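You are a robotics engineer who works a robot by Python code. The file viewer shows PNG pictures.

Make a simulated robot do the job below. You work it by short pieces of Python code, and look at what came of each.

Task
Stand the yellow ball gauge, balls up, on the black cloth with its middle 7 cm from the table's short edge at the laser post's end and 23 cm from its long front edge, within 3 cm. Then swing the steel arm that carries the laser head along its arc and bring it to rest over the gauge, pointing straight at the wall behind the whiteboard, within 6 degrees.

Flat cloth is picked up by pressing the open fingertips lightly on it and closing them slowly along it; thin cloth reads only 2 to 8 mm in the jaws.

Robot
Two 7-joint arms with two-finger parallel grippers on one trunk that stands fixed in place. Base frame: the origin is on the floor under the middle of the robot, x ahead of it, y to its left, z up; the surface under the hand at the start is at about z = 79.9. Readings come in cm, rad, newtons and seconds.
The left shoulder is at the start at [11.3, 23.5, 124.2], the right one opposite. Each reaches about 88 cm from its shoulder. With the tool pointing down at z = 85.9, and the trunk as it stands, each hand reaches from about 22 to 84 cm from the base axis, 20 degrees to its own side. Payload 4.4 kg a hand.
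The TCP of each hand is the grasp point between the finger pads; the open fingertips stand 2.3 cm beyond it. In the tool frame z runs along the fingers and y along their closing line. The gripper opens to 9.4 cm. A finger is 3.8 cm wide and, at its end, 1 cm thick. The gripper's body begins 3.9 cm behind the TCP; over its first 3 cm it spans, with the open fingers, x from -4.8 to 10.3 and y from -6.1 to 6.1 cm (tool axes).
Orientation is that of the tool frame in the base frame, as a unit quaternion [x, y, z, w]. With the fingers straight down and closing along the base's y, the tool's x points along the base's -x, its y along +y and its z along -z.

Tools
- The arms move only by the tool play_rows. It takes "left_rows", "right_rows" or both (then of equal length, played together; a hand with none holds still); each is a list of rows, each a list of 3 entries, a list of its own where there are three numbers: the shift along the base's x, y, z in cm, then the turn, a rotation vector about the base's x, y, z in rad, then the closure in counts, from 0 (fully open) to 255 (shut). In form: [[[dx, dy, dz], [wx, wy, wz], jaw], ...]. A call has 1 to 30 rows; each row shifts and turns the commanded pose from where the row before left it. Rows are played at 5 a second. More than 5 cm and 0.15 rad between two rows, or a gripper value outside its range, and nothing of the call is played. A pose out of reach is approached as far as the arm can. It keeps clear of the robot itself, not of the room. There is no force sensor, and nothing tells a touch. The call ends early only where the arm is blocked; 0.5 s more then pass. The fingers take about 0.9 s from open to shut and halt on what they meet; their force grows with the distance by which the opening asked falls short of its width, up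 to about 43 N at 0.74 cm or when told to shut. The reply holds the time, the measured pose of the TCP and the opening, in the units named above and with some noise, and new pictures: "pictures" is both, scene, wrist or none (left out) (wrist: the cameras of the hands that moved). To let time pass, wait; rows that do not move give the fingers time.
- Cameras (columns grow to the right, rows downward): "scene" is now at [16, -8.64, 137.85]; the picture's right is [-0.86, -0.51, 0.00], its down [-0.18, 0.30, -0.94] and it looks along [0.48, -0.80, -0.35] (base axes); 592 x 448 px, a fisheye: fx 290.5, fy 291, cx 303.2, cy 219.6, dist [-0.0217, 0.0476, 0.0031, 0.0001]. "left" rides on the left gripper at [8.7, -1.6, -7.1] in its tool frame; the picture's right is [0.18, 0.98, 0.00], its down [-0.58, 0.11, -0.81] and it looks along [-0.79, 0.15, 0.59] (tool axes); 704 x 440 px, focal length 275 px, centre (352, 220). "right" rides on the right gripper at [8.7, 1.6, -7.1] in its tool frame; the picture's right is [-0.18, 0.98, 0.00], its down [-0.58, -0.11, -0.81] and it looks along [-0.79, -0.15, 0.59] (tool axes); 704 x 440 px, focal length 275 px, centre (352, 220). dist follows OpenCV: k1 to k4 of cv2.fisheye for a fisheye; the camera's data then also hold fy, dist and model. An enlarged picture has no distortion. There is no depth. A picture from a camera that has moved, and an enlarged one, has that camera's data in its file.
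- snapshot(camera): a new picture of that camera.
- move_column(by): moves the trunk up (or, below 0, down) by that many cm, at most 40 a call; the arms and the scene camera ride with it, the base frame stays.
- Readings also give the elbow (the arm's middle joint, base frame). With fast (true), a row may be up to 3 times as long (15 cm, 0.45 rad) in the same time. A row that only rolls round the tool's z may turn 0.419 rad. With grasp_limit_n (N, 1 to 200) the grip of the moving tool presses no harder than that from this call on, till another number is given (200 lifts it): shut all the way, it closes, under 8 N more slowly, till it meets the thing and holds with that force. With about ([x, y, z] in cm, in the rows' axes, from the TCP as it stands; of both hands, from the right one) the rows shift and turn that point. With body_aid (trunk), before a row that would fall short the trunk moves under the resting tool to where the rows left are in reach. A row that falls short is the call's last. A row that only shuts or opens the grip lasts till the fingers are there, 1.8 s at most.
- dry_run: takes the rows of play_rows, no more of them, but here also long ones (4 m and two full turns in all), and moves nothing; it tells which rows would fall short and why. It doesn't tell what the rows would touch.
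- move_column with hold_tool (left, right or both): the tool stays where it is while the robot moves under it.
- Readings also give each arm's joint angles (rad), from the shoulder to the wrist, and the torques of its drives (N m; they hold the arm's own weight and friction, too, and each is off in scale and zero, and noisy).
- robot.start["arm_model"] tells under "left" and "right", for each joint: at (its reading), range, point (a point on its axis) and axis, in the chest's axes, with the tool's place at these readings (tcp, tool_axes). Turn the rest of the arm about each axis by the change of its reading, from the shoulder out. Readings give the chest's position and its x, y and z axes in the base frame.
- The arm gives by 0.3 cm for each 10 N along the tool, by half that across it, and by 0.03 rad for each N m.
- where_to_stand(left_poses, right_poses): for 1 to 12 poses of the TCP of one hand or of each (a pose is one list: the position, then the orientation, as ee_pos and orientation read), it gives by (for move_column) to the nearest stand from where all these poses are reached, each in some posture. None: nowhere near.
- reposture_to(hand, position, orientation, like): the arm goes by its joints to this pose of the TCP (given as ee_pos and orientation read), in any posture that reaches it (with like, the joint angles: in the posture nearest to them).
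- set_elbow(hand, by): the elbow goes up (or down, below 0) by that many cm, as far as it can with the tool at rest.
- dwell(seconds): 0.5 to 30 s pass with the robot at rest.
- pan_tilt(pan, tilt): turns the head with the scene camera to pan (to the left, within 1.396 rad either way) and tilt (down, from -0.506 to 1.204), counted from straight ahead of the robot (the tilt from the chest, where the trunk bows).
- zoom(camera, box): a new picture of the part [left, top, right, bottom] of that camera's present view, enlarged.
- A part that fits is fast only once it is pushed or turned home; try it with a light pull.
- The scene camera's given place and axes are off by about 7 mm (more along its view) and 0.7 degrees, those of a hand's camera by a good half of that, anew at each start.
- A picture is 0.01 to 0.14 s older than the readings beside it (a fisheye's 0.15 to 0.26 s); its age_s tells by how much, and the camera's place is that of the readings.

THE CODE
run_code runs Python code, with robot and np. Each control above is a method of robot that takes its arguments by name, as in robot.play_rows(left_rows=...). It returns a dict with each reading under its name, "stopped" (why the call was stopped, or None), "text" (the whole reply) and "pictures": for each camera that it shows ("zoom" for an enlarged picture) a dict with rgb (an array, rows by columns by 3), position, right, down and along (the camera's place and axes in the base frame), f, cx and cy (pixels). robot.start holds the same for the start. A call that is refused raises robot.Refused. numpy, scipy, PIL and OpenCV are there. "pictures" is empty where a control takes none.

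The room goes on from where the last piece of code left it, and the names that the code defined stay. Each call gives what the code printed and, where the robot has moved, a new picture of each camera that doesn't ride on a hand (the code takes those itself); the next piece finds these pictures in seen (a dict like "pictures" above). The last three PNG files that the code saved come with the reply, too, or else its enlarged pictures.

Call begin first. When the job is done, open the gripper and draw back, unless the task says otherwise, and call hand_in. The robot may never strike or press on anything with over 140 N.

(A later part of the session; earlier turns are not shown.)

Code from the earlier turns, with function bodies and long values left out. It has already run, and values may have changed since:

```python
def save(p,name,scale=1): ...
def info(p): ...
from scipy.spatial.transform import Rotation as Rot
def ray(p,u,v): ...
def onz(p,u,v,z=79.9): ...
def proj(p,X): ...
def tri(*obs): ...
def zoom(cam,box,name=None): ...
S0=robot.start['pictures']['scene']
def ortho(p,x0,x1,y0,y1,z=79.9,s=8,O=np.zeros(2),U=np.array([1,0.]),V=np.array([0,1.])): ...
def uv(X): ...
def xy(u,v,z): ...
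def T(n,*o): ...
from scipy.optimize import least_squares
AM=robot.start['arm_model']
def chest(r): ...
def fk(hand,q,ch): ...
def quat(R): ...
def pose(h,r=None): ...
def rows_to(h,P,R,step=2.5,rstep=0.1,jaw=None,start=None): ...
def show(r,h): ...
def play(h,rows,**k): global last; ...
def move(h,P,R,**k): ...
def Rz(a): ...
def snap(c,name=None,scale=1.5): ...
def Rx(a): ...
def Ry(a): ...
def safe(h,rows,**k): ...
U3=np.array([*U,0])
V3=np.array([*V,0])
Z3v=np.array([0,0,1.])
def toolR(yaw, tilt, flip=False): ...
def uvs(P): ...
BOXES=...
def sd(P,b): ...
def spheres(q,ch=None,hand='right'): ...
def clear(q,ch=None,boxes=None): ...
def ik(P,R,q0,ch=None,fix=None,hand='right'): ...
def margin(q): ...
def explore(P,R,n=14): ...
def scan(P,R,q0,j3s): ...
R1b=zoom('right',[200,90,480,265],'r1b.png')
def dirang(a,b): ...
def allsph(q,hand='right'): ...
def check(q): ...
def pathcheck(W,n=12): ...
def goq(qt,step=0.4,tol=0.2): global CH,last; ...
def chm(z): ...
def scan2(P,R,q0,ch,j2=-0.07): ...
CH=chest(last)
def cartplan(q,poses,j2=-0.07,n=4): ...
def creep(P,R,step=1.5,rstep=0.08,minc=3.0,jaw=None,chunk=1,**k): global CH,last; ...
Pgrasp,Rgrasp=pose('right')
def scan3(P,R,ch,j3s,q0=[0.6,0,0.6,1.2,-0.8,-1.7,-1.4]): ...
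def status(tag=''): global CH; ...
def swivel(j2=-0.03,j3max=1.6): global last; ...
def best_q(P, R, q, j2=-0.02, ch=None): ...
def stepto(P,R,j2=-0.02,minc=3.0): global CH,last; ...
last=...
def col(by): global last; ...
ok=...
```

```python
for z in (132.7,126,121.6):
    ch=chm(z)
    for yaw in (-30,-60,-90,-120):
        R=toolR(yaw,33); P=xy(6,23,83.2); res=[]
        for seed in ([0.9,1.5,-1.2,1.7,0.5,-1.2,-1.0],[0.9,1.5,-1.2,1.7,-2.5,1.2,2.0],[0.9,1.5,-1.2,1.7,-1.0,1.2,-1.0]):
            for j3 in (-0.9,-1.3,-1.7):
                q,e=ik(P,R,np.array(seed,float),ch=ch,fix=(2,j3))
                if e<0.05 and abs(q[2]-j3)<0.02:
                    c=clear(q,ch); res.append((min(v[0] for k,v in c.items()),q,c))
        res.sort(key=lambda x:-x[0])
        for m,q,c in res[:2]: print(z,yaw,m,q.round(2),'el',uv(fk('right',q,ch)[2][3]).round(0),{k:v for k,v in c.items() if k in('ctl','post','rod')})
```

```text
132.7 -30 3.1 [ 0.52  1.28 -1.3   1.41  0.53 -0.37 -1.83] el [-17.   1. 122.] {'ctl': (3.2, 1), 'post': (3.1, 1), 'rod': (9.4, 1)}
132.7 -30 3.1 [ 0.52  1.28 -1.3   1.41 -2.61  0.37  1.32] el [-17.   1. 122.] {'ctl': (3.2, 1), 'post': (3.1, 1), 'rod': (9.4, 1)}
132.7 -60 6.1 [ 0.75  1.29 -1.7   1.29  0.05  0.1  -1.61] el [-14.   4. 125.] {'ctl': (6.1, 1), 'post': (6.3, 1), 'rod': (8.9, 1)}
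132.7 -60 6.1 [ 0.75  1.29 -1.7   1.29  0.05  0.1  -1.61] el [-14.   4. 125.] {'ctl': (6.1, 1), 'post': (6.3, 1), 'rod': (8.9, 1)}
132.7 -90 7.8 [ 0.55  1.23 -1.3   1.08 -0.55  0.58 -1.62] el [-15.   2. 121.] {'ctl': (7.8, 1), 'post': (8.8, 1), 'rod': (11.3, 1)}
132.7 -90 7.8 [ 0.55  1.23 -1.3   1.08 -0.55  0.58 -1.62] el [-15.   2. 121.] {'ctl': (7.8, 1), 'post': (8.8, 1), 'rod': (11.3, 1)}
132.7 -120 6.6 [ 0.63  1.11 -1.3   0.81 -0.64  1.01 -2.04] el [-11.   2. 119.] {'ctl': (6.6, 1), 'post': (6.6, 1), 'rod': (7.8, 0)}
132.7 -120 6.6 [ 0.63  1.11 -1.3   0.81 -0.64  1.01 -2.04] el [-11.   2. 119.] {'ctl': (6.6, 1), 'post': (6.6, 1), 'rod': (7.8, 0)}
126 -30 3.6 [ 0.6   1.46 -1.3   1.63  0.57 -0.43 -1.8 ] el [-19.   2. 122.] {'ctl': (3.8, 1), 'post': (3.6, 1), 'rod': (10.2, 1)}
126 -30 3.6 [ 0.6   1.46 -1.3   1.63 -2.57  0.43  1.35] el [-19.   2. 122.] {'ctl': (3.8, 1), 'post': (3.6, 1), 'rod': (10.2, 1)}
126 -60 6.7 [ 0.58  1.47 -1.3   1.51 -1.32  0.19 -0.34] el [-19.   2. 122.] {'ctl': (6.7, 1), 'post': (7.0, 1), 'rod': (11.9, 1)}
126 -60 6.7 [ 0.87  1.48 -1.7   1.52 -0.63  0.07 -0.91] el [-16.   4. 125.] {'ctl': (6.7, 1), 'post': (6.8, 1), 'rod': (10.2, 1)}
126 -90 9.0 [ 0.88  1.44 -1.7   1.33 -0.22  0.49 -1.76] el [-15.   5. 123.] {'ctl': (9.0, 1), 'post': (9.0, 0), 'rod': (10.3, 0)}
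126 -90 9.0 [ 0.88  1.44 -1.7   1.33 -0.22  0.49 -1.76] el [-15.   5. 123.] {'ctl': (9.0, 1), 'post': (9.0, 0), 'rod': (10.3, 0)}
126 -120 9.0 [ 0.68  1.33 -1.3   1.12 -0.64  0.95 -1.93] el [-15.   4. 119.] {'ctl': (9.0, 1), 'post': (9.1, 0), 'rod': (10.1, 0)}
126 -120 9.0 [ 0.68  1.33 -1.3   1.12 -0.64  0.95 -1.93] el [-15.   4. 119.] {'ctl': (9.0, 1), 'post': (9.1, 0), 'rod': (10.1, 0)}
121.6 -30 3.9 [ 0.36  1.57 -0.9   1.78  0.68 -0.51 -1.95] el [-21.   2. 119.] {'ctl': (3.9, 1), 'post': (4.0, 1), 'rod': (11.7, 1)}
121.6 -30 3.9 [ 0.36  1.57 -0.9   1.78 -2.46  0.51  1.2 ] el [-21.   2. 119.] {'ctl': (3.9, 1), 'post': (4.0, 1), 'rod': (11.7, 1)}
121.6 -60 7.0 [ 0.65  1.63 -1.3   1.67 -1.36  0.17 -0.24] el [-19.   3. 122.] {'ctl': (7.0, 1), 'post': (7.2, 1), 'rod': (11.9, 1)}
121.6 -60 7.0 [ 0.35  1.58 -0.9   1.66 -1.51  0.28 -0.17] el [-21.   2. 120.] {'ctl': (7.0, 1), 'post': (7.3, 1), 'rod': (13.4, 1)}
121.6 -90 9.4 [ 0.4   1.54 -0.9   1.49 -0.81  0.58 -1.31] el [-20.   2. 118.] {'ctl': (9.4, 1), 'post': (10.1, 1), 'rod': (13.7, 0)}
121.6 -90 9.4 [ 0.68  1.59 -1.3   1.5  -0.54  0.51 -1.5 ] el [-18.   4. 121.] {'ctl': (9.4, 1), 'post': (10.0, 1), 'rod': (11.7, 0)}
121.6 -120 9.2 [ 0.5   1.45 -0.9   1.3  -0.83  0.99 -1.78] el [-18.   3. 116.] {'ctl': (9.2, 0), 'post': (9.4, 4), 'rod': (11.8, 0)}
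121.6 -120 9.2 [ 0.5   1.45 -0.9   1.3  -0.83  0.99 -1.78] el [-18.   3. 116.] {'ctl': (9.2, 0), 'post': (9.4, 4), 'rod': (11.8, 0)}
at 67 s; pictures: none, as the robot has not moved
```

```python
CH=chest(last)
_allsph=allsph
HOLD=True
def allsph(q,hand='right'):
    S=_allsph(q,hand)
    if hand=='right' and HOLD:
        tcp,R,_,_=fk(hand,q,CH); Rrel=R@Rgrasp.T
        G=[(*(tcp+Rrel@(a*U3+b*V3+np.array([0,0,-1.2]))),2.0,5) for a in(-3,3) for b in(-3,3)]
        S=np.vstack([S,G])
    return S
BOXES['side']=([-80,15,0],[-12,95,82]); BOXES['pc']=([-70,50,60],[-12,95,115])
def Rlev(yaw): return Rz(-(yaw-90))@Rgrasp
print(np.degrees(Rot.from_matrix(Rlev(-90)@toolR(-90,33).T).magnitude()),np.degrees(Rot.from_matrix(Rlev(20)@toolR(20,33).T).magnitude()))
def wrist_for(q4,yaw,w0):
    R=Rlev(yaw)
    f=lambda w: Rot.from_matrix(fk('right',[*q4,*w],CH)[1]@R.T).as_rotvec()
    s=least_squares(f,w0); return np.array([*q4,*s.x])
qc=np.array(last['right_joint angles'])
KEY=[(qc[:4],90),([0.69,0.02,0.48,1.07],75),([0.72,-0.02,0.3,1.1],45),([0.72,-0.04,0.1,1.25],5),([0.9,-0.05,0.0,1.15],-25),([1.25,-0.05,-0.05,0.8],-50),([1.62,-0.06,-0.25,0.55],-60),
     ([1.9,0.45,-0.9,0.6],-65),([1.95,1.1,-1.3,0.95],-65),([1.6,1.65,-1.2,1.15],-60),([1.2,1.95,-1.1,1.15],-60),([1.0,1.8,-1.3,1.25],-80)]
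def densify(KEY,w0,n=3):
    out=[]
    for (a,ya),(b,yb) in zip(KEY[:-1],KEY[1:]):
        for s in np.linspace(0,1,n+1)[1:]:
            q=wrist_for(np.array(a)*(1-s)+np.array(b)*s,ya*(1-s)+yb*s,w0); w0=q[4:]; out.append(q)
    return out
def report(Q):
    for q in Q:
        c=check(q); t=fk('right',q,CH)[0]; k=sorted(c,key=c.get)[:3]
        print(q.round(2),'mg %.2f'%margin(q),uv(t).round(0),{n:round(c[n],1) for n in k})
Q=densify(KEY,qc[4:]); report(Q)
```

```text
0.43085546161852256 0.4308554616185201
[ 0.67  0.03  0.57  1.14 -0.8  -1.87 -1.34] mg 0.14 [22. 18. 87.] {'ctl': 3.6, 'cable': 3.8, 'table': 4.0}
[ 0.68  0.03  0.52  1.1  -0.79 -1.83 -1.36] mg 0.17 [24. 18. 87.] {'table': 3.6, 'ctl': 4.3, 'cable': 4.5}
[ 0.69  0.02  0.48  1.07 -0.77 -1.8  -1.38] mg 0.21 [27. 18. 86.] {'table': 3.2, 'ctl': 5.0, 'cable': 5.2}
[ 0.7   0.01  0.42  1.08 -0.76 -1.76 -1.49] mg 0.25 [30. 18. 88.] {'table': 4.3, 'ctl': 6.1, 'cable': 6.4}
[ 0.71 -0.01  0.36  1.09 -0.74 -1.72 -1.6 ] mg 0.29 [33. 18. 89.] {'table': 5.4, 'ctl': 7.2, 'cable': 7.5}
[ 0.72 -0.02  0.3   1.1  -0.71 -1.67 -1.71] mg 0.33 [36. 17. 90.] {'table': 6.4, 'head': 8.0, 'cable': 8.2}
[ 0.72 -0.03  0.23  1.15 -0.66 -1.63 -1.88] mg 0.37 [39. 17. 92.] {'head': 7.8, 'table': 8.4, 'cable': 8.6}
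[ 0.72 -0.03  0.17  1.2  -0.59 -1.59 -2.05] mg 0.37 [42. 16. 93.] {'head': 7.9, 'cable': 9.0, 'ctl': 9.5}
[ 0.72 -0.04  0.1   1.25 -0.5  -1.56 -2.22] mg 0.36 [46. 14. 95.] {'head': 8.3, 'cable': 9.4, 'ctl': 10.0}
[ 0.78 -0.04  0.07  1.22 -0.43 -1.53 -2.33] mg 0.36 [50. 13. 97.] {'head': 8.5, 'ctl': 10.4, 'cable': 10.8}
[ 0.84 -0.05  0.03  1.18 -0.35 -1.51 -2.44] mg 0.35 [ 53.  11. 100.] {'head': 8.8, 'ctl': 10.9, 'cable': 12.4}
[ 0.9  -0.05  0.    1.15 -0.26 -1.49 -2.55] mg 0.35 [ 57.  10. 102.] {'head': 8.5, 'ctl': 11.4, 'rod': 14.1}
[ 1.02 -0.05 -0.02  1.03 -0.17 -1.45 -2.63] mg 0.35 [ 61.   8. 105.] {'head': 7.7, 'ctl': 12.7, 'rod': 13.1}
[ 1.13 -0.05 -0.03  0.92 -0.07 -1.41 -2.71] mg 0.29 [ 65.   7. 109.] {'head': 8.3, 'rod': 12.2, 'ctl': 14.7}
[ 1.25 -0.05 -0.05  0.8   0.03 -1.38 -2.81] mg 0.19 [ 69.   5. 112.] {'head': 8.8, 'rod': 12.3, 'ctl': 17.2}
[ 1.37 -0.05 -0.12  0.72  0.13 -1.39 -2.79] mg 0.21 [ 71.   2. 117.] {'head': 10.0, 'rod': 13.5, 'post': 19.6}
[ 1.5  -0.06 -0.18  0.63  0.25 -1.4  -2.78] mg 0.22 [ 74.  -1. 122.] {'head': 11.9, 'rod': 15.2, 'post': 20.8}
[ 1.62 -0.06 -0.25  0.55  0.37 -1.41 -2.78] mg 0.22 [ 75.  -5. 126.] {'head': 14.7, 'rod': 17.6, 'post': 22.1}
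[ 1.71  0.11 -0.47  0.57  0.7  -1.45 -2.82] mg 0.19 [ 72.  -1. 133.] {'head': 13.3, 'rod': 16.1, 'post': 20.7}
[ 1.81  0.28 -0.68  0.58  1.01 -1.48 -2.87] mg 0.14 [ 68.   3. 140.] {'head': 14.1, 'rod': 16.1, 'post': 19.6}
[ 1.9   0.45 -0.9   0.6   1.31 -1.5  -2.94] mg 0.06 [ 63.   8. 146.] {'head': 16.4, 'rod': 17.5, 'post': 19.1}
[ 1.92  0.67 -1.03  0.72  1.49 -1.52 -3.  ] mg 0.00 [ 55.  13. 149.] {'head': 16.7, 'post': 17.0, 'rod': 17.4}
[ 1.93  0.88 -1.17  0.83  1.67 -1.51 -3.07] mg -0.07 [ 47.  18. 151.] {'post': 15.6, 'rod': 17.3, 'head': 18.3}
[ 1.95  1.1  -1.3   0.95  1.81 -1.48 -3.16] mg -0.16 [ 38.  23. 151.] {'post': 15.3, 'rod': 17.3, 'head': 20.9}
[ 1.83  1.28 -1.27  1.02  1.83 -1.46 -3.27] mg -0.27 [ 29.  29. 147.] {'post': 13.6, 'rod': 15.7, 'board': 21.8}
[ 1.72  1.47 -1.23  1.08  1.87 -1.43 -3.38] mg -0.38 [ 19.  32. 144.] {'post': 14.0, 'rod': 16.2, 'board': 18.4}
[ 1.6   1.65 -1.2   1.15  1.94 -1.41 -3.49] mg -0.49 [  9.  33. 142.] {'post': 16.5, 'board': 17.3, 'rod': 18.5}
[ 1.47  1.75 -1.17  1.15  2.01 -1.37 -3.62] mg -0.61 [  3.  34. 139.] {'board': 17.4, 'post': 17.9, 'rod': 19.7}
[ 1.33  1.85 -1.13  1.15  2.11 -1.35 -3.74] mg -0.74 [ -4.  34. 137.] {'post': 19.7, 'board': 20.4, 'rod': 21.4}
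[ 1.2   1.95 -1.1   1.15  2.22 -1.34 -3.86] mg -0.85 [ -9.  32. 136.] {'post': 21.5, 'pc': 22.1, 'rod': 23.1}
[ 1.13  1.9  -1.17  1.18  2.31 -1.23 -3.99] mg -0.99 [ -6.  33. 130.] {'pc': 17.0, 'post': 20.5, 'rod': 21.8}
[ 1.07  1.85 -1.23  1.22  2.39 -1.14 -4.14] mg -1.14 [ -4.  33. 124.] {'pc': 13.7, 'post': 19.4, 'rod': 19.5}
[ 1.    1.8  -1.3   1.25  2.48 -1.05 -4.31] mg -1.31 [ -2.  33. 117.] {'pc': 13.3, 'post': 18.3, 'rod': 18.3}
at 67 s; pictures: none, as the robot has not moved
```

```python
qend,e=ik(xy(5,24,93),Rlev(-90),np.array([0.8,1.5,-1.4,1.35,-0.5,0.6,-1.6]),fix=(2,-1.4)); print(qend,e,check(qend))
KEY2=KEY[:-2]+[([1.25,1.85,-1.2,1.25],0),([1.0,1.75,-1.35,1.3],0),(qend[:4],0)]
A4=[np.array(qc[:4])]
for (a,_),(b,_) in zip(KEY2[:-1],KEY2[1:]):
    for s in np.linspace(0,1,4)[1:]: A4.append(np.array(a)*(1-s)+np.array(b)*s)
A4=np.array(A4); N=len(A4); n0=15
gz=Rgrasp.T@Z3v
m=AM['right']; ax=[np.array(a)/np.linalg.norm(a) for a in m['axis']]; TA=np.array(m['tool_axes']).T
Rpre=[]
for a in A4:
    R=CH[1]
    for i in range(4): R=R@Rot.from_rotvec(ax[i]*(a[i]-m['at'][i])).as_matrix()
    Rpre.append(R)
Rpre=np.array(Rpre)
def ups(Wr):
    R=Rpre
    for i in range(3): R=R@Rot.from_rotvec(np.outer(Wr[:,i]-m['at'][4+i],ax[4+i])).as_matrix()
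    return R@(TA@gz)
Wfix=np.array([qc[4:]]+[q[4:] for q in Q[:9]])
def full(x): return np.vstack([Wfix,x.reshape(-1,3),qend[4:]])
def cost(x):
    Wr=full(x); return np.concatenate([(ups(Wr)-Z3v).ravel(),1.6*np.diff(Wr,axis=0).ravel()])
nf=N-len(Wfix)-1; best=None
for cross in (0.3,0.6,0.85):
    x0=np.array([[np.interp(s,[0,1],[Wfix[-1][0],qend[4]]),np.interp(s,[0,max(cross-0.15,0.01),cross+0.1,1],[Wfix[-1][1],-1,0.6,qend[5]]),np.interp(s,[0,1],[Wfix[-1][2],qend[6]])] for s in np.linspace(0,1,nf)]).ravel()
    s=least_squares(cost,x0,bounds=(np.tile([-2.6,-1.8,-2.8],nf),np.tile([2.6,1.8,2.8],nf)))
    tl=np.degrees(np.arccos(np.clip(ups(full(s.x))[:,2],-1,1))); print(cross,s.cost,tl.max())
    if best is None or s.cost<best[0]: best=(s.cost,s.x,tl)
Q2=np.hstack([A4,full(best[1])])
for q,tl in zip(Q2,best[2]):
    c=check(q); t=fk('right',q,CH)[0]; k=sorted(c,key=c.get)[:2]
    print(q.round(2),'tilt %.0f'%tl,uv(t).round(0),{n:round(c[n],1) for n in k})
```

```text
[ 0.742  1.555 -1.4    1.418 -0.573  0.602 -1.434] 1.1836869413754326e-05 {'ctl': 12.118207421457964, 'head': 14.40508268036586, 'post': 10.864000637772865, 'rod': 10.89065997436068, 'table': 9.799942254810603, 'cable': 14.960004669599678, 'side': 15.089098060868626, 'pc': 22.05905908494082, 'board': 27.245172748380394, 'left': 34.56433010133199}
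0.3 5.203625842422005 77.17695407896426
0.6 2.760692220897353 34.63751535680452
0.85 2.7606922249781745 34.637937314521785
[ 0.66  0.04  0.61  1.17 -0.82 -1.9  -1.32] tilt 0 [20. 18. 88.] {'ctl': 2.9, 'cable': 3.0}
[ 0.67  0.03  0.57  1.14 -0.8  -1.87 -1.34] tilt 0 [22. 18. 87.] {'ctl': 3.6, 'cable': 3.8}
[ 0.68  0.03  0.52  1.1  -0.79 -1.83 -1.36] tilt 0 [24. 18. 87.] {'table': 3.6, 'ctl': 4.3}
[ 0.69  0.02  0.48  1.07 -0.77 -1.8  -1.38] tilt 0 [27. 18. 86.] {'table': 3.2, 'ctl': 5.0}
[ 0.7   0.01  0.42  1.08 -0.76 -1.76 -1.49] tilt 0 [30. 18. 88.] {'table': 4.3, 'ctl': 6.1}
[ 0.71 -0.01  0.36  1.09 -0.74 -1.72 -1.6 ] tilt 0 [33. 18. 89.] {'table': 5.4, 'ctl': 7.2}
[ 0.72 -0.02  0.3   1.1  -0.71 -1.67 -1.71] tilt 0 [36. 17. 90.] {'table': 6.4, 'head': 8.0}
[ 0.72 -0.03  0.23  1.15 -0.66 -1.63 -1.88] tilt 0 [39. 17. 92.] {'head': 7.8, 'table': 8.4}
[ 0.72 -0.03  0.17  1.2  -0.59 -1.59 -2.05] tilt 0 [42. 16. 93.] {'head': 7.9, 'cable': 9.0}
[ 0.72 -0.04  0.1   1.25 -0.5  -1.56 -2.22] tilt 0 [46. 14. 95.] {'head': 8.3, 'cable': 9.4}
[ 0.78 -0.04  0.07  1.22 -0.46 -1.57 -2.24] tilt 1 [49. 13. 97.] {'head': 8.5, 'ctl': 10.4}
[ 0.84 -0.05  0.03  1.18 -0.42 -1.57 -2.26] tilt 1 [ 52.  12. 100.] {'head': 8.8, 'ctl': 10.9}
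[ 0.9  -0.05  0.    1.15 -0.37 -1.58 -2.27] tilt 2 [ 55.  10. 102.] {'head': 8.5, 'ctl': 11.4}
[ 1.02 -0.05 -0.02  1.03 -0.31 -1.58 -2.28] tilt 2 [ 59.   9. 105.] {'head': 7.7, 'ctl': 12.7}
[ 1.13 -0.05 -0.03  0.92 -0.24 -1.57 -2.29] tilt 2 [ 62.   8. 108.] {'head': 8.3, 'rod': 12.2}
[ 1.25 -0.05 -0.05  0.8  -0.16 -1.57 -2.29] tilt 4 [ 65.   7. 112.] {'head': 8.8, 'rod': 12.3}
[ 1.37 -0.05 -0.12  0.72 -0.06 -1.58 -2.28] tilt 3 [ 68.   4. 116.] {'head': 10.0, 'rod': 13.5}
[ 1.5  -0.06 -0.18  0.63  0.07 -1.6  -2.27] tilt 4 [ 70.   1. 121.] {'head': 11.9, 'rod': 15.2}
[ 1.62 -0.06 -0.25  0.55  0.22 -1.63 -2.25] tilt 6 [ 71.  -3. 125.] {'head': 14.7, 'rod': 17.6}
[ 1.71  0.11 -0.47  0.57  0.41 -1.67 -2.23] tilt 1 [ 68.   3. 133.] {'head': 13.3, 'rod': 16.1}
[ 1.81  0.28 -0.68  0.58  0.61 -1.71 -2.2 ] tilt 3 [ 63.   9. 140.] {'head': 14.1, 'rod': 16.1}
[ 1.9   0.45 -0.9   0.6   0.79 -1.75 -2.18] tilt 6 [ 56.  14. 147.] {'head': 16.4, 'rod': 17.5}
[ 1.92  0.67 -1.03  0.72  0.93 -1.77 -2.16] tilt 6 [ 48.  20. 150.] {'head': 16.7, 'post': 17.0}
[ 1.93  0.88 -1.17  0.83  1.05 -1.78 -2.14] tilt 6 [ 39.  25. 152.] {'post': 15.6, 'rod': 17.3}
[ 1.95  1.1  -1.3   0.95  1.13 -1.76 -2.13] tilt 7 [ 28.  29. 152.] {'post': 15.3, 'rod': 17.3}
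[ 1.83  1.28 -1.27  1.02  1.16 -1.72 -2.12] tilt 3 [ 19.  34. 148.] {'post': 13.6, 'rod': 15.7}
[ 1.72  1.47 -1.23  1.08  1.18 -1.67 -2.11] tilt 3 [  8.  37. 144.] {'post': 14.0, 'board': 14.6}
[ 1.6   1.65 -1.2   1.15  1.2  -1.61 -2.09] tilt 4 [ -2.  37. 142.] {'post': 16.5, 'board': 17.1}
[ 1.48  1.72 -1.2   1.18  1.21 -1.51 -2.05] tilt 5 [ -6.  38. 138.] {'post': 17.3, 'board': 18.5}
[ 1.37  1.78 -1.2   1.22  1.2  -1.39 -2.01] tilt 8 [-10.  39. 135.] {'post': 18.3, 'pc': 18.8}
[ 1.25  1.85 -1.2   1.25  1.16 -1.23 -1.95] tilt 14 [-14.  40. 133.] {'pc': 16.9, 'post': 19.5}
[ 1.17  1.82 -1.25  1.27  1.07 -1.02 -1.88] tilt 20 [-13.  42. 129.] {'pc': 12.3, 'post': 18.7}
[ 1.08  1.78 -1.3   1.28  0.88 -0.73 -1.79] tilt 28 [-10.  45. 125.] {'pc': 8.3, 'board': 17.2}
[ 1.    1.75 -1.35  1.3   0.59 -0.39 -1.68] tilt 35 [ -6.  45. 120.] {'pc': 3.8, 'board': 14.2}
[ 0.91  1.69 -1.37  1.34  0.22 -0.02 -1.57] tilt 31 [  2.  42. 113.] {'pc': 9.1, 'board': 13.0}
[ 0.83  1.62 -1.38  1.38 -0.18  0.32 -1.49] tilt 18 [  6.  34. 103.] {'rod': 12.0, 'post': 12.5}
[ 0.74  1.56 -1.4   1.42 -0.57  0.6  -1.43] tilt 0 [ 5. 24. 93.] {'table': 9.8, 'post': 10.9}
at 67 s; pictures: none, as the robot has not moved
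```

```python
print(T('pc plug',(S0,760/2,458/2),(R1b,167,369)))
for i in (2,4,6,8,10,12,13,14,15,16,17,18):
    if not goq(Q2[i],step=0.4,tol=0.1): print('stop at',i); break
status()
R9=snap('right','r9.png',1)
```

```text
pc plug [  44.623 -124.98    91.939] [-46.819  66.539  91.939] [1.96, 1.96]
[  44.623 -124.98    91.939]
[ 0.69  0.02  0.55  1.1  -0.81 -1.83 -1.36] err 0.02 None minclear 3.7 t 68.3
[ 0.7   0.    0.42  1.09 -0.77 -1.76 -1.49] err 0.01 None minclear 4.6 t 69.2
[ 0.72 -0.01  0.28  1.1  -0.69 -1.68 -1.7 ] err 0.02 None minclear 6.1 t 70.2
[ 0.72 -0.04  0.17  1.19 -0.59 -1.59 -2.05] err 0.01 None minclear 8.0 t 71.4
[ 0.78 -0.04  0.07  1.21 -0.47 -1.57 -2.24] err 0.01 None minclear 8.6 t 72.3
[ 0.9  -0.06  0.02  1.15 -0.39 -1.57 -2.28] err 0.02 None minclear 9.0 t 73.2
[ 1.02 -0.06 -0.01  1.04 -0.32 -1.57 -2.28] err 0.01 None minclear 8.0 t 74.2
[ 1.13 -0.05 -0.02  0.92 -0.25 -1.57 -2.29] err 0.01 None minclear 8.1 t 75.2
[ 1.24 -0.07 -0.01  0.81 -0.21 -1.57 -2.31] err 0.05 None minclear 9.3 t 76.1
[ 1.37 -0.05 -0.13  0.72 -0.04 -1.59 -2.27] err 0.02 None minclear 9.8 t 77.2
[ 1.49 -0.07 -0.16  0.64  0.04 -1.6  -2.27] err 0.03 None minclear 12.0 t 78.2
[ 1.62 -0.06 -0.24  0.54  0.21 -1.62 -2.25] err 0.01 None minclear 14.8 t 79.3
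 [ 1.62 -0.06 -0.24  0.54  0.21 -1.62 -2.25] [ 71.4  -2.8 125. ] el [ 34.9 -15.9 129.6] chz 128.16 w 8.3 {'ctl': 25.4, 'head': 14.8, 'post': 22.2, 'cable': 34.7} None
at 79 s; pictures: scene, r9.png
```

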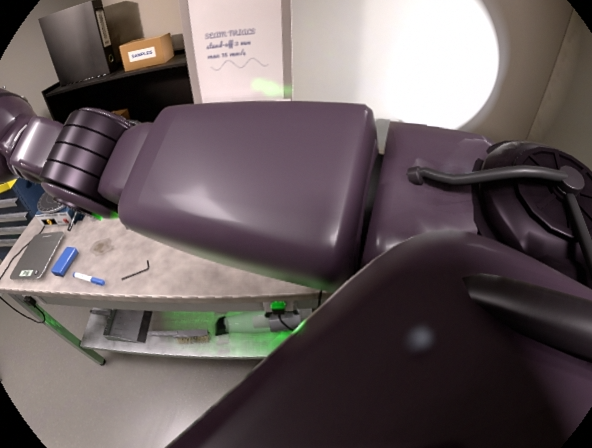

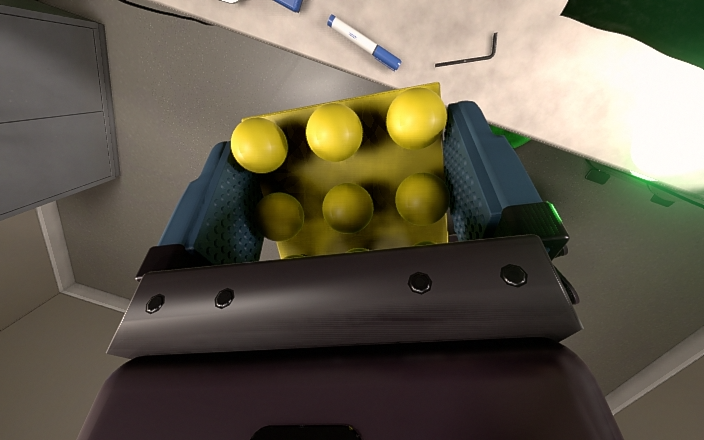

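```python
BOXES['pc']=([-70,48,60],[-30,95,100])
views=[]
for i in range(19,31):
    if not goq(Q2[i],step=0.4,tol=0.1): print('stop at',i); break
    if i in (24,26,28): views.append(snap('right'))
status()
R10=snap('right','r10.png',1.5)
save(views[0],'v0.png',1.5); save(views[1],'v1.png',1.5)
```

```text
[ 1.71  0.1  -0.43  0.57  0.37 -1.67 -2.24] err 0.04 None minclear 13.2 t 80.9
[ 1.82  0.28 -0.7   0.57  0.63 -1.71 -2.2 ] err 0.02 None minclear 14.4 t 82.8
[ 1.92  0.47 -0.99  0.61  0.88 -1.73 -2.15] err 0.09 None minclear 16.5 t 84.8
[ 1.94  0.67 -1.05  0.7   0.95 -1.77 -2.17] err 0.03 None minclear 16.6 t 86.0
[ 1.9   0.87 -1.1   0.84  1.   -1.8  -2.15] err 0.06 None minclear 13.5 t 88.0
[ 1.92  1.09 -1.23  0.94  1.07 -1.79 -2.15] err 0.07 None minclear 13.6 t 89.8
[ 1.79  1.27 -1.18  1.02  1.11 -1.75 -2.13] err 0.09 None minclear 11.6 t 91.5
[ 1.71  1.47 -1.21  1.09  1.17 -1.68 -2.11] err 0.03 None minclear 12.6 t 92.7
[ 1.6   1.65 -1.19  1.15  1.19 -1.61 -2.09] err 0.01 None minclear 15.0 t 94.0
[ 1.49  1.72 -1.22  1.18  1.21 -1.51 -2.05] err 0.02 None minclear 16.0 t 95.2
[ 1.4   1.79 -1.24  1.22  1.21 -1.39 -2.01] err 0.04 None minclear 17.2 t 96.7
[ 1.32  1.85 -1.28  1.25  1.17 -1.23 -1.95] err 0.08 None minclear 18.4 t 97.9
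 [ 1.32  1.85 -1.28  1.25  1.17 -1.23 -1.95] [-13.9  40.3 131.1] el [-22.3  -1.4 138.9] chz 126.89 w 8.3 {'ctl': 24.9, 'head': 28.5, 'post': 18.4, 'cable': 36.4} None
at 98 s; pictures: scene, r10.png, v0.png, v1.png
```

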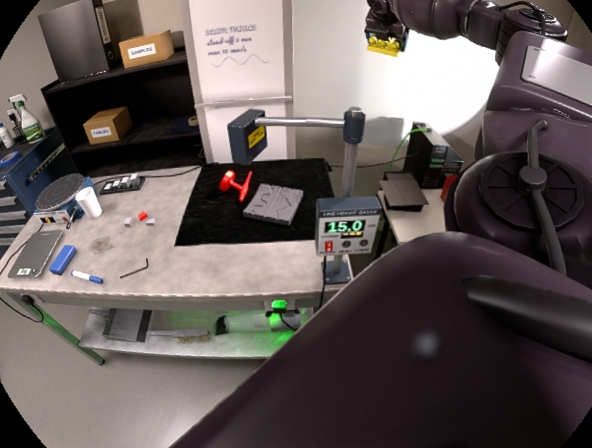

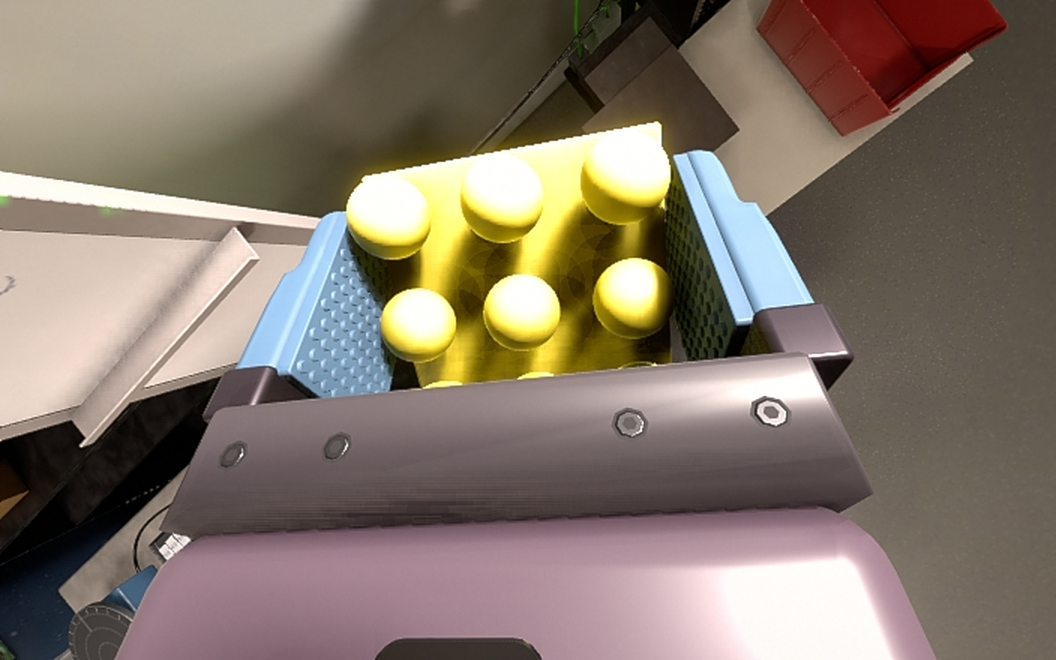

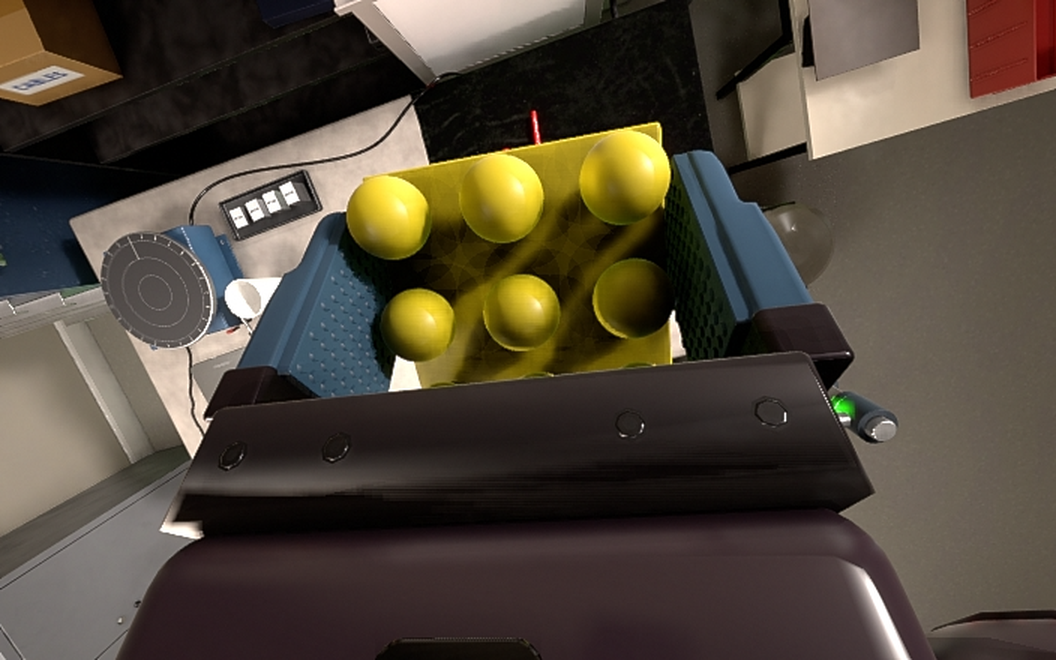

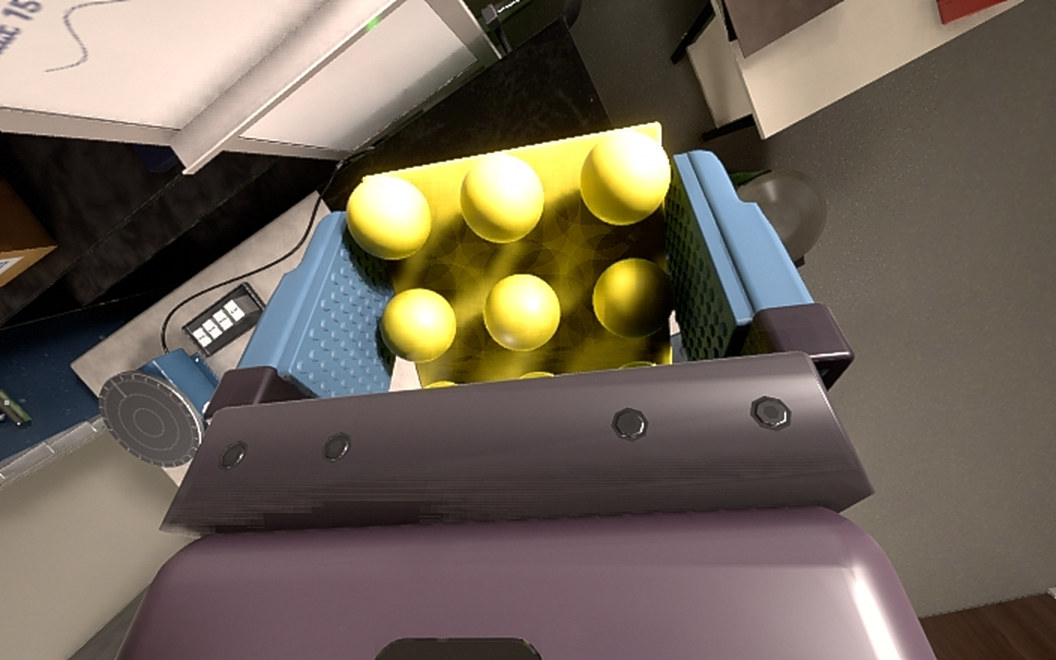

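```python
for i in range(31,len(Q2)):
    if not goq(Q2[i],step=0.25,tol=0.13): print('stop at',i); break
status(); show(last,'right')
R11=snap('right','r11.png',2)
```

```text
[ 1.23  1.82 -1.32  1.27  1.07 -1.01 -1.87] err 0.07 None minclear 17.6 t 99.1
[ 1.18  1.8  -1.34  1.28  0.97 -0.87 -1.82] err 0.03 None minclear 17.1 t 100.0
[ 1.13  1.78 -1.36  1.28  0.89 -0.73 -1.79] err 0.06 None minclear 16.8 t 101.1
[ 1.08  1.77 -1.37  1.29  0.75 -0.56 -1.74] err 0.01 None minclear 15.1 t 102.2
[ 1.01  1.75 -1.36  1.3   0.58 -0.39 -1.66] err 0.02 None minclear 14.0 t 103.3
[ 0.93  1.72 -1.33  1.32  0.4  -0.2  -1.63] err 0.04 None minclear 12.2 t 104.3
[ 0.91  1.68 -1.36  1.33  0.33 -0.01 -1.68] err 0.11 None minclear 12.8 t 106.0
[ 0.89  1.66 -1.39  1.35  0.28  0.1  -1.73] err 0.12 None minclear 13.2 t 106.9
[ 0.89  1.66 -1.4   1.38  0.02  0.2  -1.57] err 0.03 None minclear 12.7 t 108.0
[ 0.88  1.63 -1.44  1.38 -0.15  0.32 -1.51] err 0.06 None minclear 12.0 t 109.2
[ 0.84  1.58 -1.47  1.39 -0.33  0.45 -1.5 ] err 0.05 None minclear 9.8 t 110.3
[ 0.76  1.57 -1.42  1.43 -0.56  0.6  -1.44] err 0.02 None minclear 7.0 t 112.1
 [ 0.76  1.57 -1.42  1.43 -0.56  0.6  -1.44] [ 4.8 23.8 90. ] el [-18.9   2.6 126.8] chz 126.15 w 8.3 {'ctl': 11.3, 'head': 16.2, 'post': 10.6, 'cable': 14.6} None
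stopped None | pos [ 50.09 -58.22  89.99] uv [ 4.779 23.826 89.99 ] q [0.889, 0.365, 0.251, -0.116] w 8.3 
  joints [0.759, 1.566, -1.421, 1.431, -0.559, 0.595, -1.436] elbow [18.33, -60.37, 126.83] [-18.941   2.597 126.83 ] chest [4.59, -0.02, 126.15] 
  tau [12.69, 20.31, 7.84, -1.66, 0.34, -0.14, 0.07]
at 112 s; pictures: scene, r11.png
```

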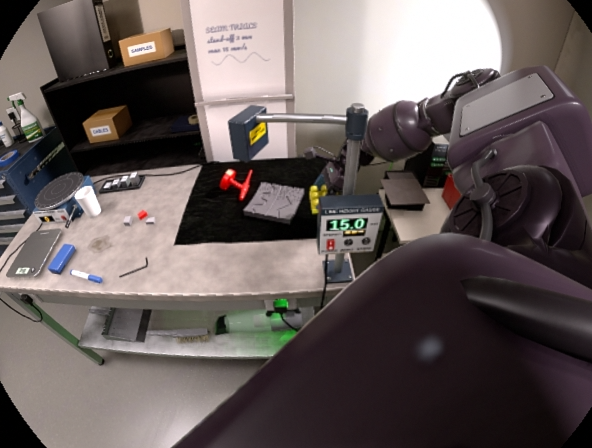

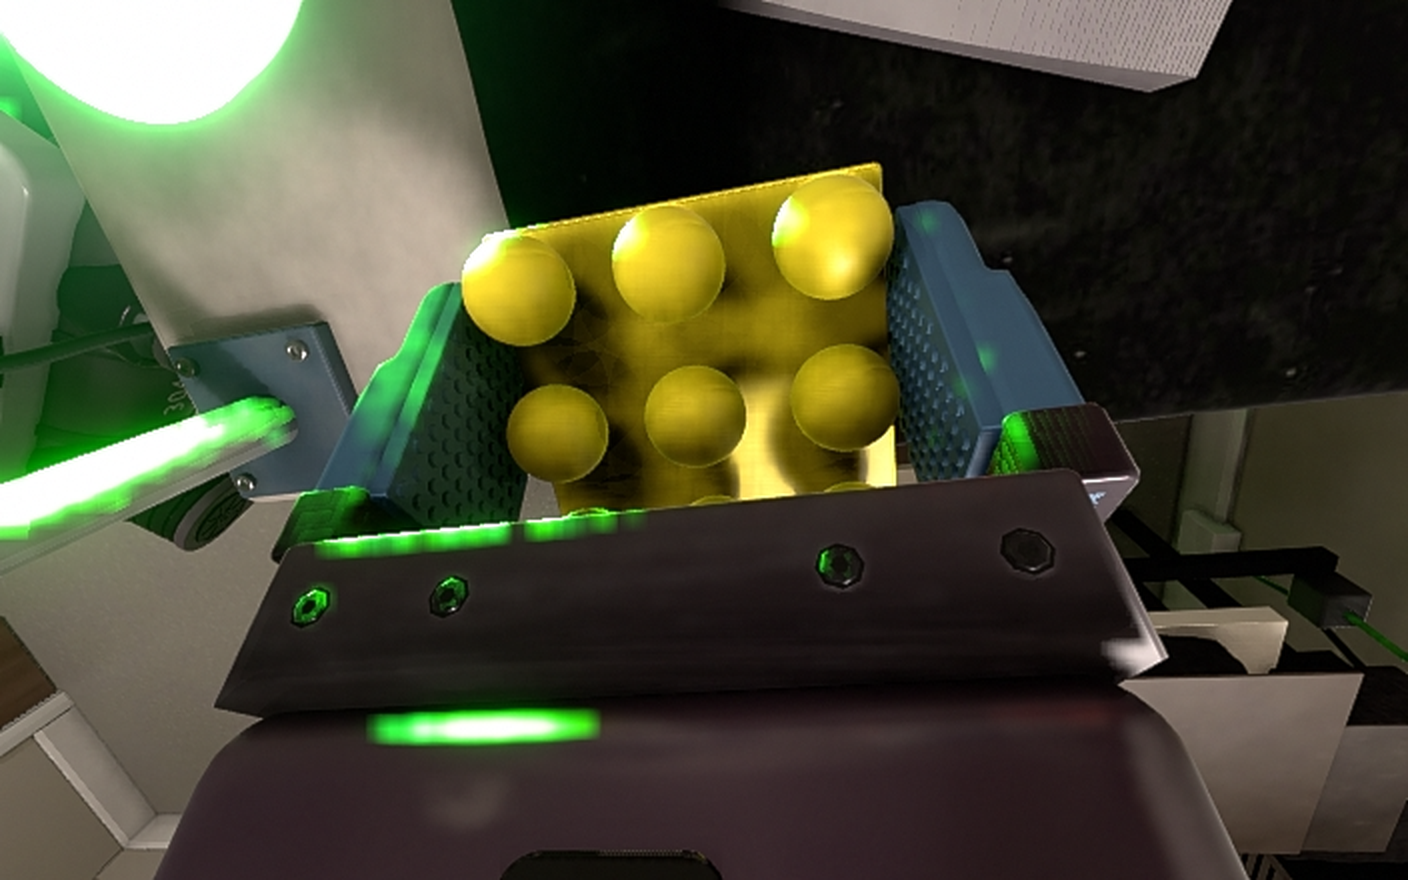

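```python
Ra=zoom('right',[40,120,200,270],'ra.png'); Rb=zoom('right',[420,140,704,320],'rb.png')
for n,px,z in [('short',(1120,419),79.9),('short',(1400,391),79.9),('front',(60,160),79.9),('front',(150,318),79.9),('cloth',(452,0),79.9),('cloth',(510,225),79.9),
               ('screwFL',(185,368),81.3),('screwBL',(297,350),81.3),('screwFR',(246,483),81.3),('plate back bot',(1150,92),80),('plate back top',(1196,77),81.5),('plate edge bot',(730,7),80)]:
    print(n,uv(onz(R11,px[0]/2,px[1]/2,z)))
P,R=pose('right')
print('centre ball',uv(onz(R11,695/2,415/2,P[2]+0.2)), uv(P))
```

```text
short [-0.802 37.337 79.9  ]
short [-0.861 45.962 79.9  ]
front [14.873 -1.306 79.9  ]
front [ 8.659 -1.    79.9  ]
cloth [16.407 16.256 79.9  ]
cloth [ 9.538 16.116 79.9  ]
screwFL [ 6.506  1.211 81.3  ]
screwBL [ 6.493  6.641 81.3  ]
screwFR [ 1.182  1.272 81.3  ]
plate back bot [ 9.754 37.132 80.   ]
plate back top [ 9.791 37.417 81.5  ]
plate edge bot [14.365 25.088 80.   ]
centre ball [ 4.771 23.701 90.19 ] [ 4.779 23.826 89.99 ]
at 112 s; pictures: ra.png, rb.png
```

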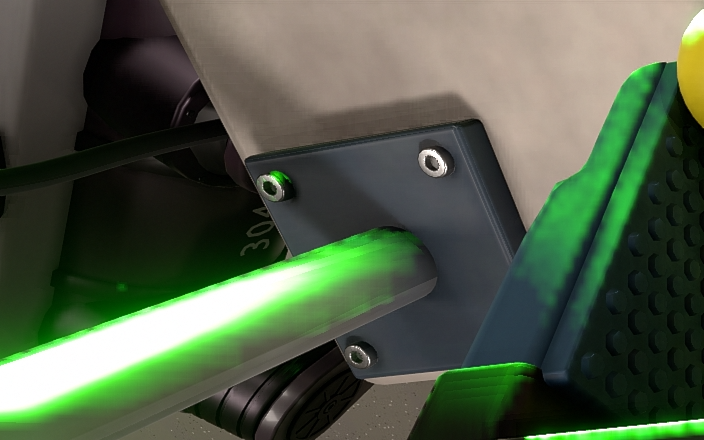

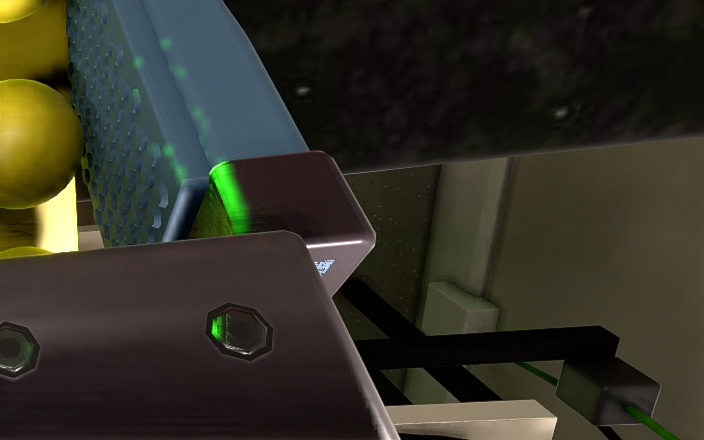

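```python
Rp=Rlev(-90)
creep(xy(6.5,22.7,87),Rp,step=1.2,chunk=4)
creep(xy(6.5,22.7,84.0),Rp,step=0.8,chunk=4)
show(last,'right'); print(np.degrees(Rot.from_matrix(pose('right')[1]@Rp.T).as_rotvec()))
R12=snap('right','r12.png',1.5)
Ze=zoom('scene',[280,170,360,250],'ze.png')
```

```text
[ 0.71  1.48 -1.41  1.41 -0.56  0.52 -1.47] [ 6.5 22.6 87.1] el [-18.   3. 124.] {'ctl': 9.3, 'head': 16.9, 'post': 9.3, 'cable': 13.4} None
[ 0.66  1.39 -1.39  1.3  -0.54  0.52 -1.52] [ 6.5 22.9 83.9] el [-17.   3. 122.] {'ctl': 8.6, 'head': 19.5, 'post': 9.1, 'cable': 13.8} None
stopped None | pos [ 50.66 -56.33  83.87] uv [ 6.53  22.914 83.87 ] q [0.886, 0.368, 0.26, -0.111] w 8.3 
  joints [0.66, 1.388, -1.389, 1.295, -0.543, 0.525, -1.522] elbow [19.96, -59.24, 122.21] [-16.994   2.975 122.21 ] chest [4.22, 0.0, 127.63] 
  tau [14.09, 20.6, 7.44, -0.95, 0.32, -0.09, 0.06]
[-0.025  0.144 -0.131]
at 115 s; pictures: scene, r12.png, ze.png
```

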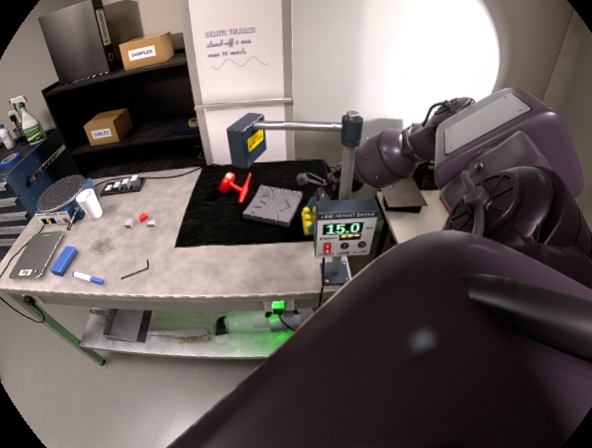

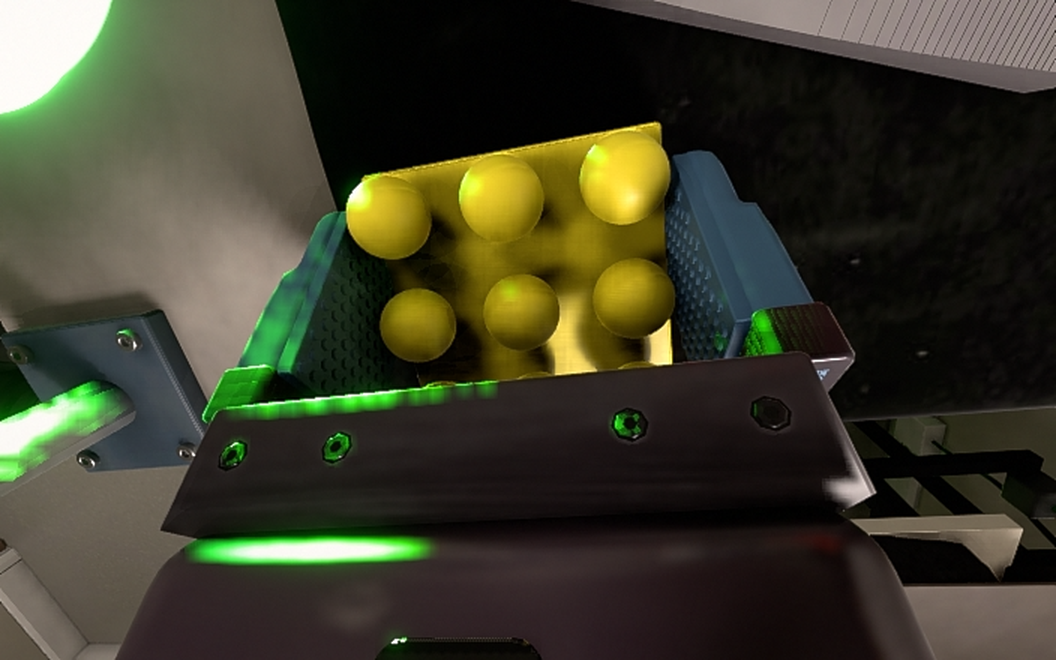

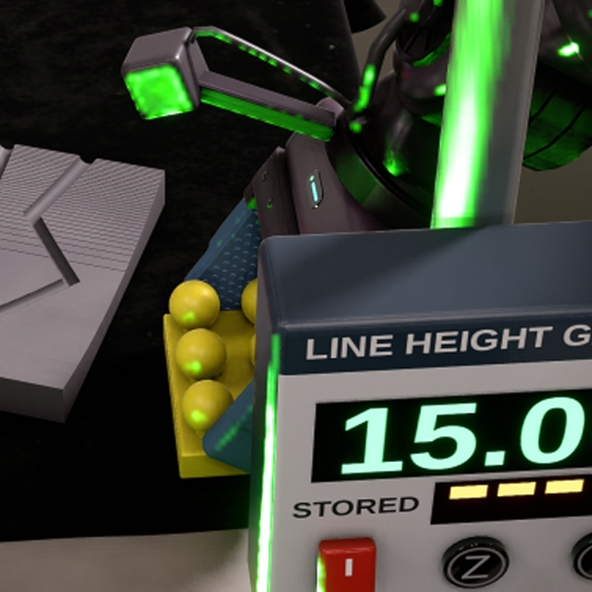

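```python
for dz in (-0.45,-0.3):
    play('right',[[[0,0,dz],[0,0,0],255],[[0,0,0],[0,0,0],255]])
play('right',[[[0,0,0],[0,0,0],0]])
last=robot.dwell(seconds=0.6); show(last,'right')
R13=snap('right','r13.png',1.5)
```

```text
stopped None | pos [ 50.64 -56.24  83.46] uv [ 6.58  22.837 83.46 ] q [0.886, 0.368, 0.26, -0.111] w 8.3 
  joints [0.656, 1.377, -1.388, 1.285, -0.543, 0.525, -1.525] elbow [20.24, -59.17, 121.57] [-16.748   3.126 121.57 ] chest [4.21, 0.0, 127.64] 
  tau [14.78, 20.67, 7.1, -1.34, 0.26, -0.03, 0.06]
stopped None | pos [ 50.6  -56.34  83.25] uv [ 6.481 22.878 83.25 ] q [0.886, 0.367, 0.261, -0.111] w 8.3 
  joints [0.649, 1.372, -1.382, 1.278, -0.539, 0.527, -1.534] elbow [20.02, -59.15, 121.12] [-16.888   2.955 121.12 ] chest [4.19, 0.01, 127.64] 
  tau [13.71, 20.27, 6.51, -1.14, 0.26, -0.02, 0.07]
stopped None | pos [ 50.52 -56.16  83.05] uv [ 6.554 22.695 83.05 ] q [0.886, 0.368, 0.26, -0.11] w 9.4 
  joints [0.648, 1.37, -1.381, 1.276, -0.539, 0.525, -1.536] elbow [20.02, -59.15, 121.12] [-16.888   2.955 121.12 ] chest [4.19, 0.02, 127.63] 
  tau [14.36, 19.62, 6.78, -1.63, 0.28, 0.05, 0.04]
stopped None | pos [ 50.55 -56.16  83.05] uv [ 6.575 22.717 83.05 ] q [0.886, 0.368, 0.26, -0.11] w 9.4 
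  joints [0.648, 1.37, -1.381, 1.276, -0.539, 0.525, -1.536] elbow [20.02, -59.15, 121.12] [-16.888   2.955 121.12 ] chest [4.2, 0.01, 127.64] 
  tau [14.17, 19.86, 7.09, -1.19, 0.29, -0.02, 0.05]
at 119 s; pictures: scene, r13.png
```

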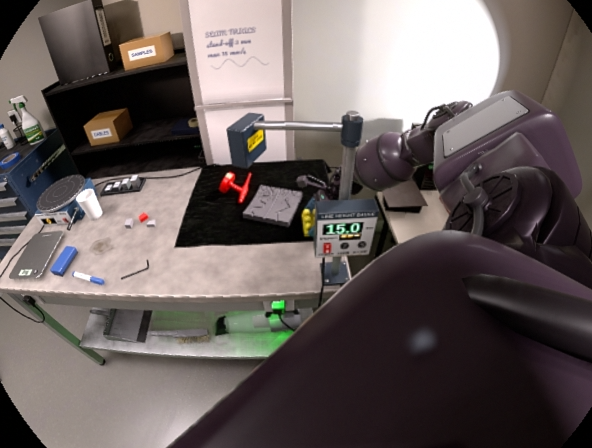

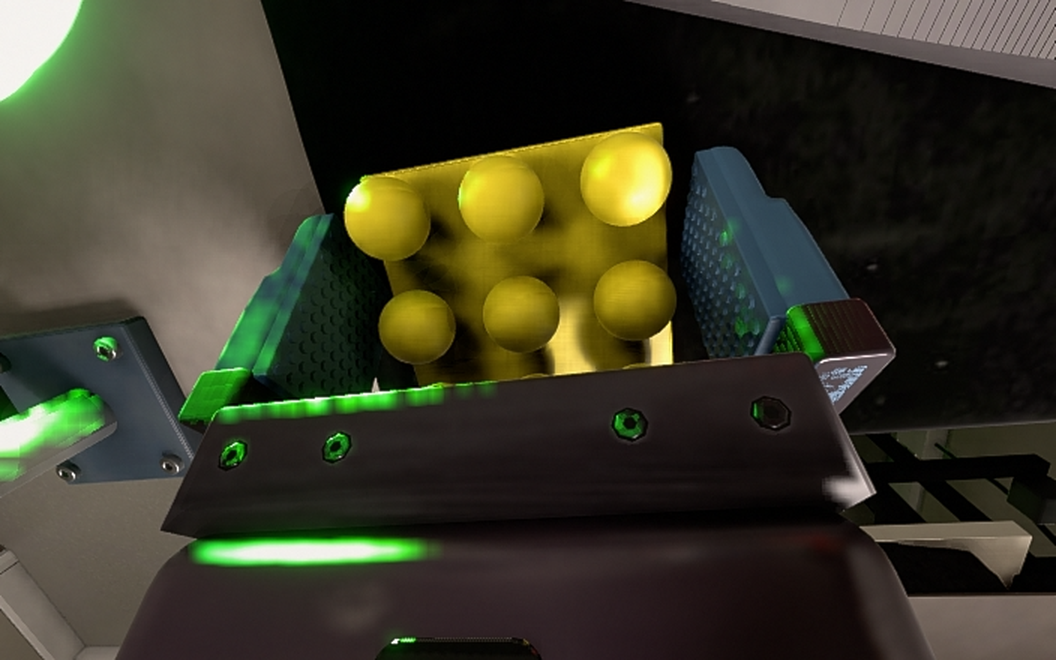

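```python
HOLD=False
P,R=pose('right')
creep(P+np.array([0,0,5]),R,step=1.0,chunk=5)
creep(xy(5,20.5,97),Rp,step=2,chunk=3)
R14=snap('right','r14.png',2)
R14a=zoom('right',[130,90,530,340],'r14a.png')
```

```text
[ 0.71  1.48 -1.4   1.4  -0.59  0.53 -1.44] [ 6.6 22.7 88.2] el [-18.   3. 125.] {'ctl': 9.5, 'head': 16.0, 'post': 9.4, 'cable': 13.7} None
[ 0.75  1.61 -1.41  1.55 -0.63  0.53 -1.35] [ 5.7 21.4 93.4] el [-20.   2. 130.] {'ctl': 10.5, 'head': 12.5, 'post': 8.4, 'cable': 12.4} None
[ 0.77  1.7  -1.4   1.64 -0.65  0.55 -1.3 ] [ 4.9 20.6 97. ] el [-22.   1. 132.] {'ctl': 10.5, 'head': 10.8, 'post': 7.5, 'cable': 11.9} None
at 122 s; pictures: scene, r14.png, r14a.png
```

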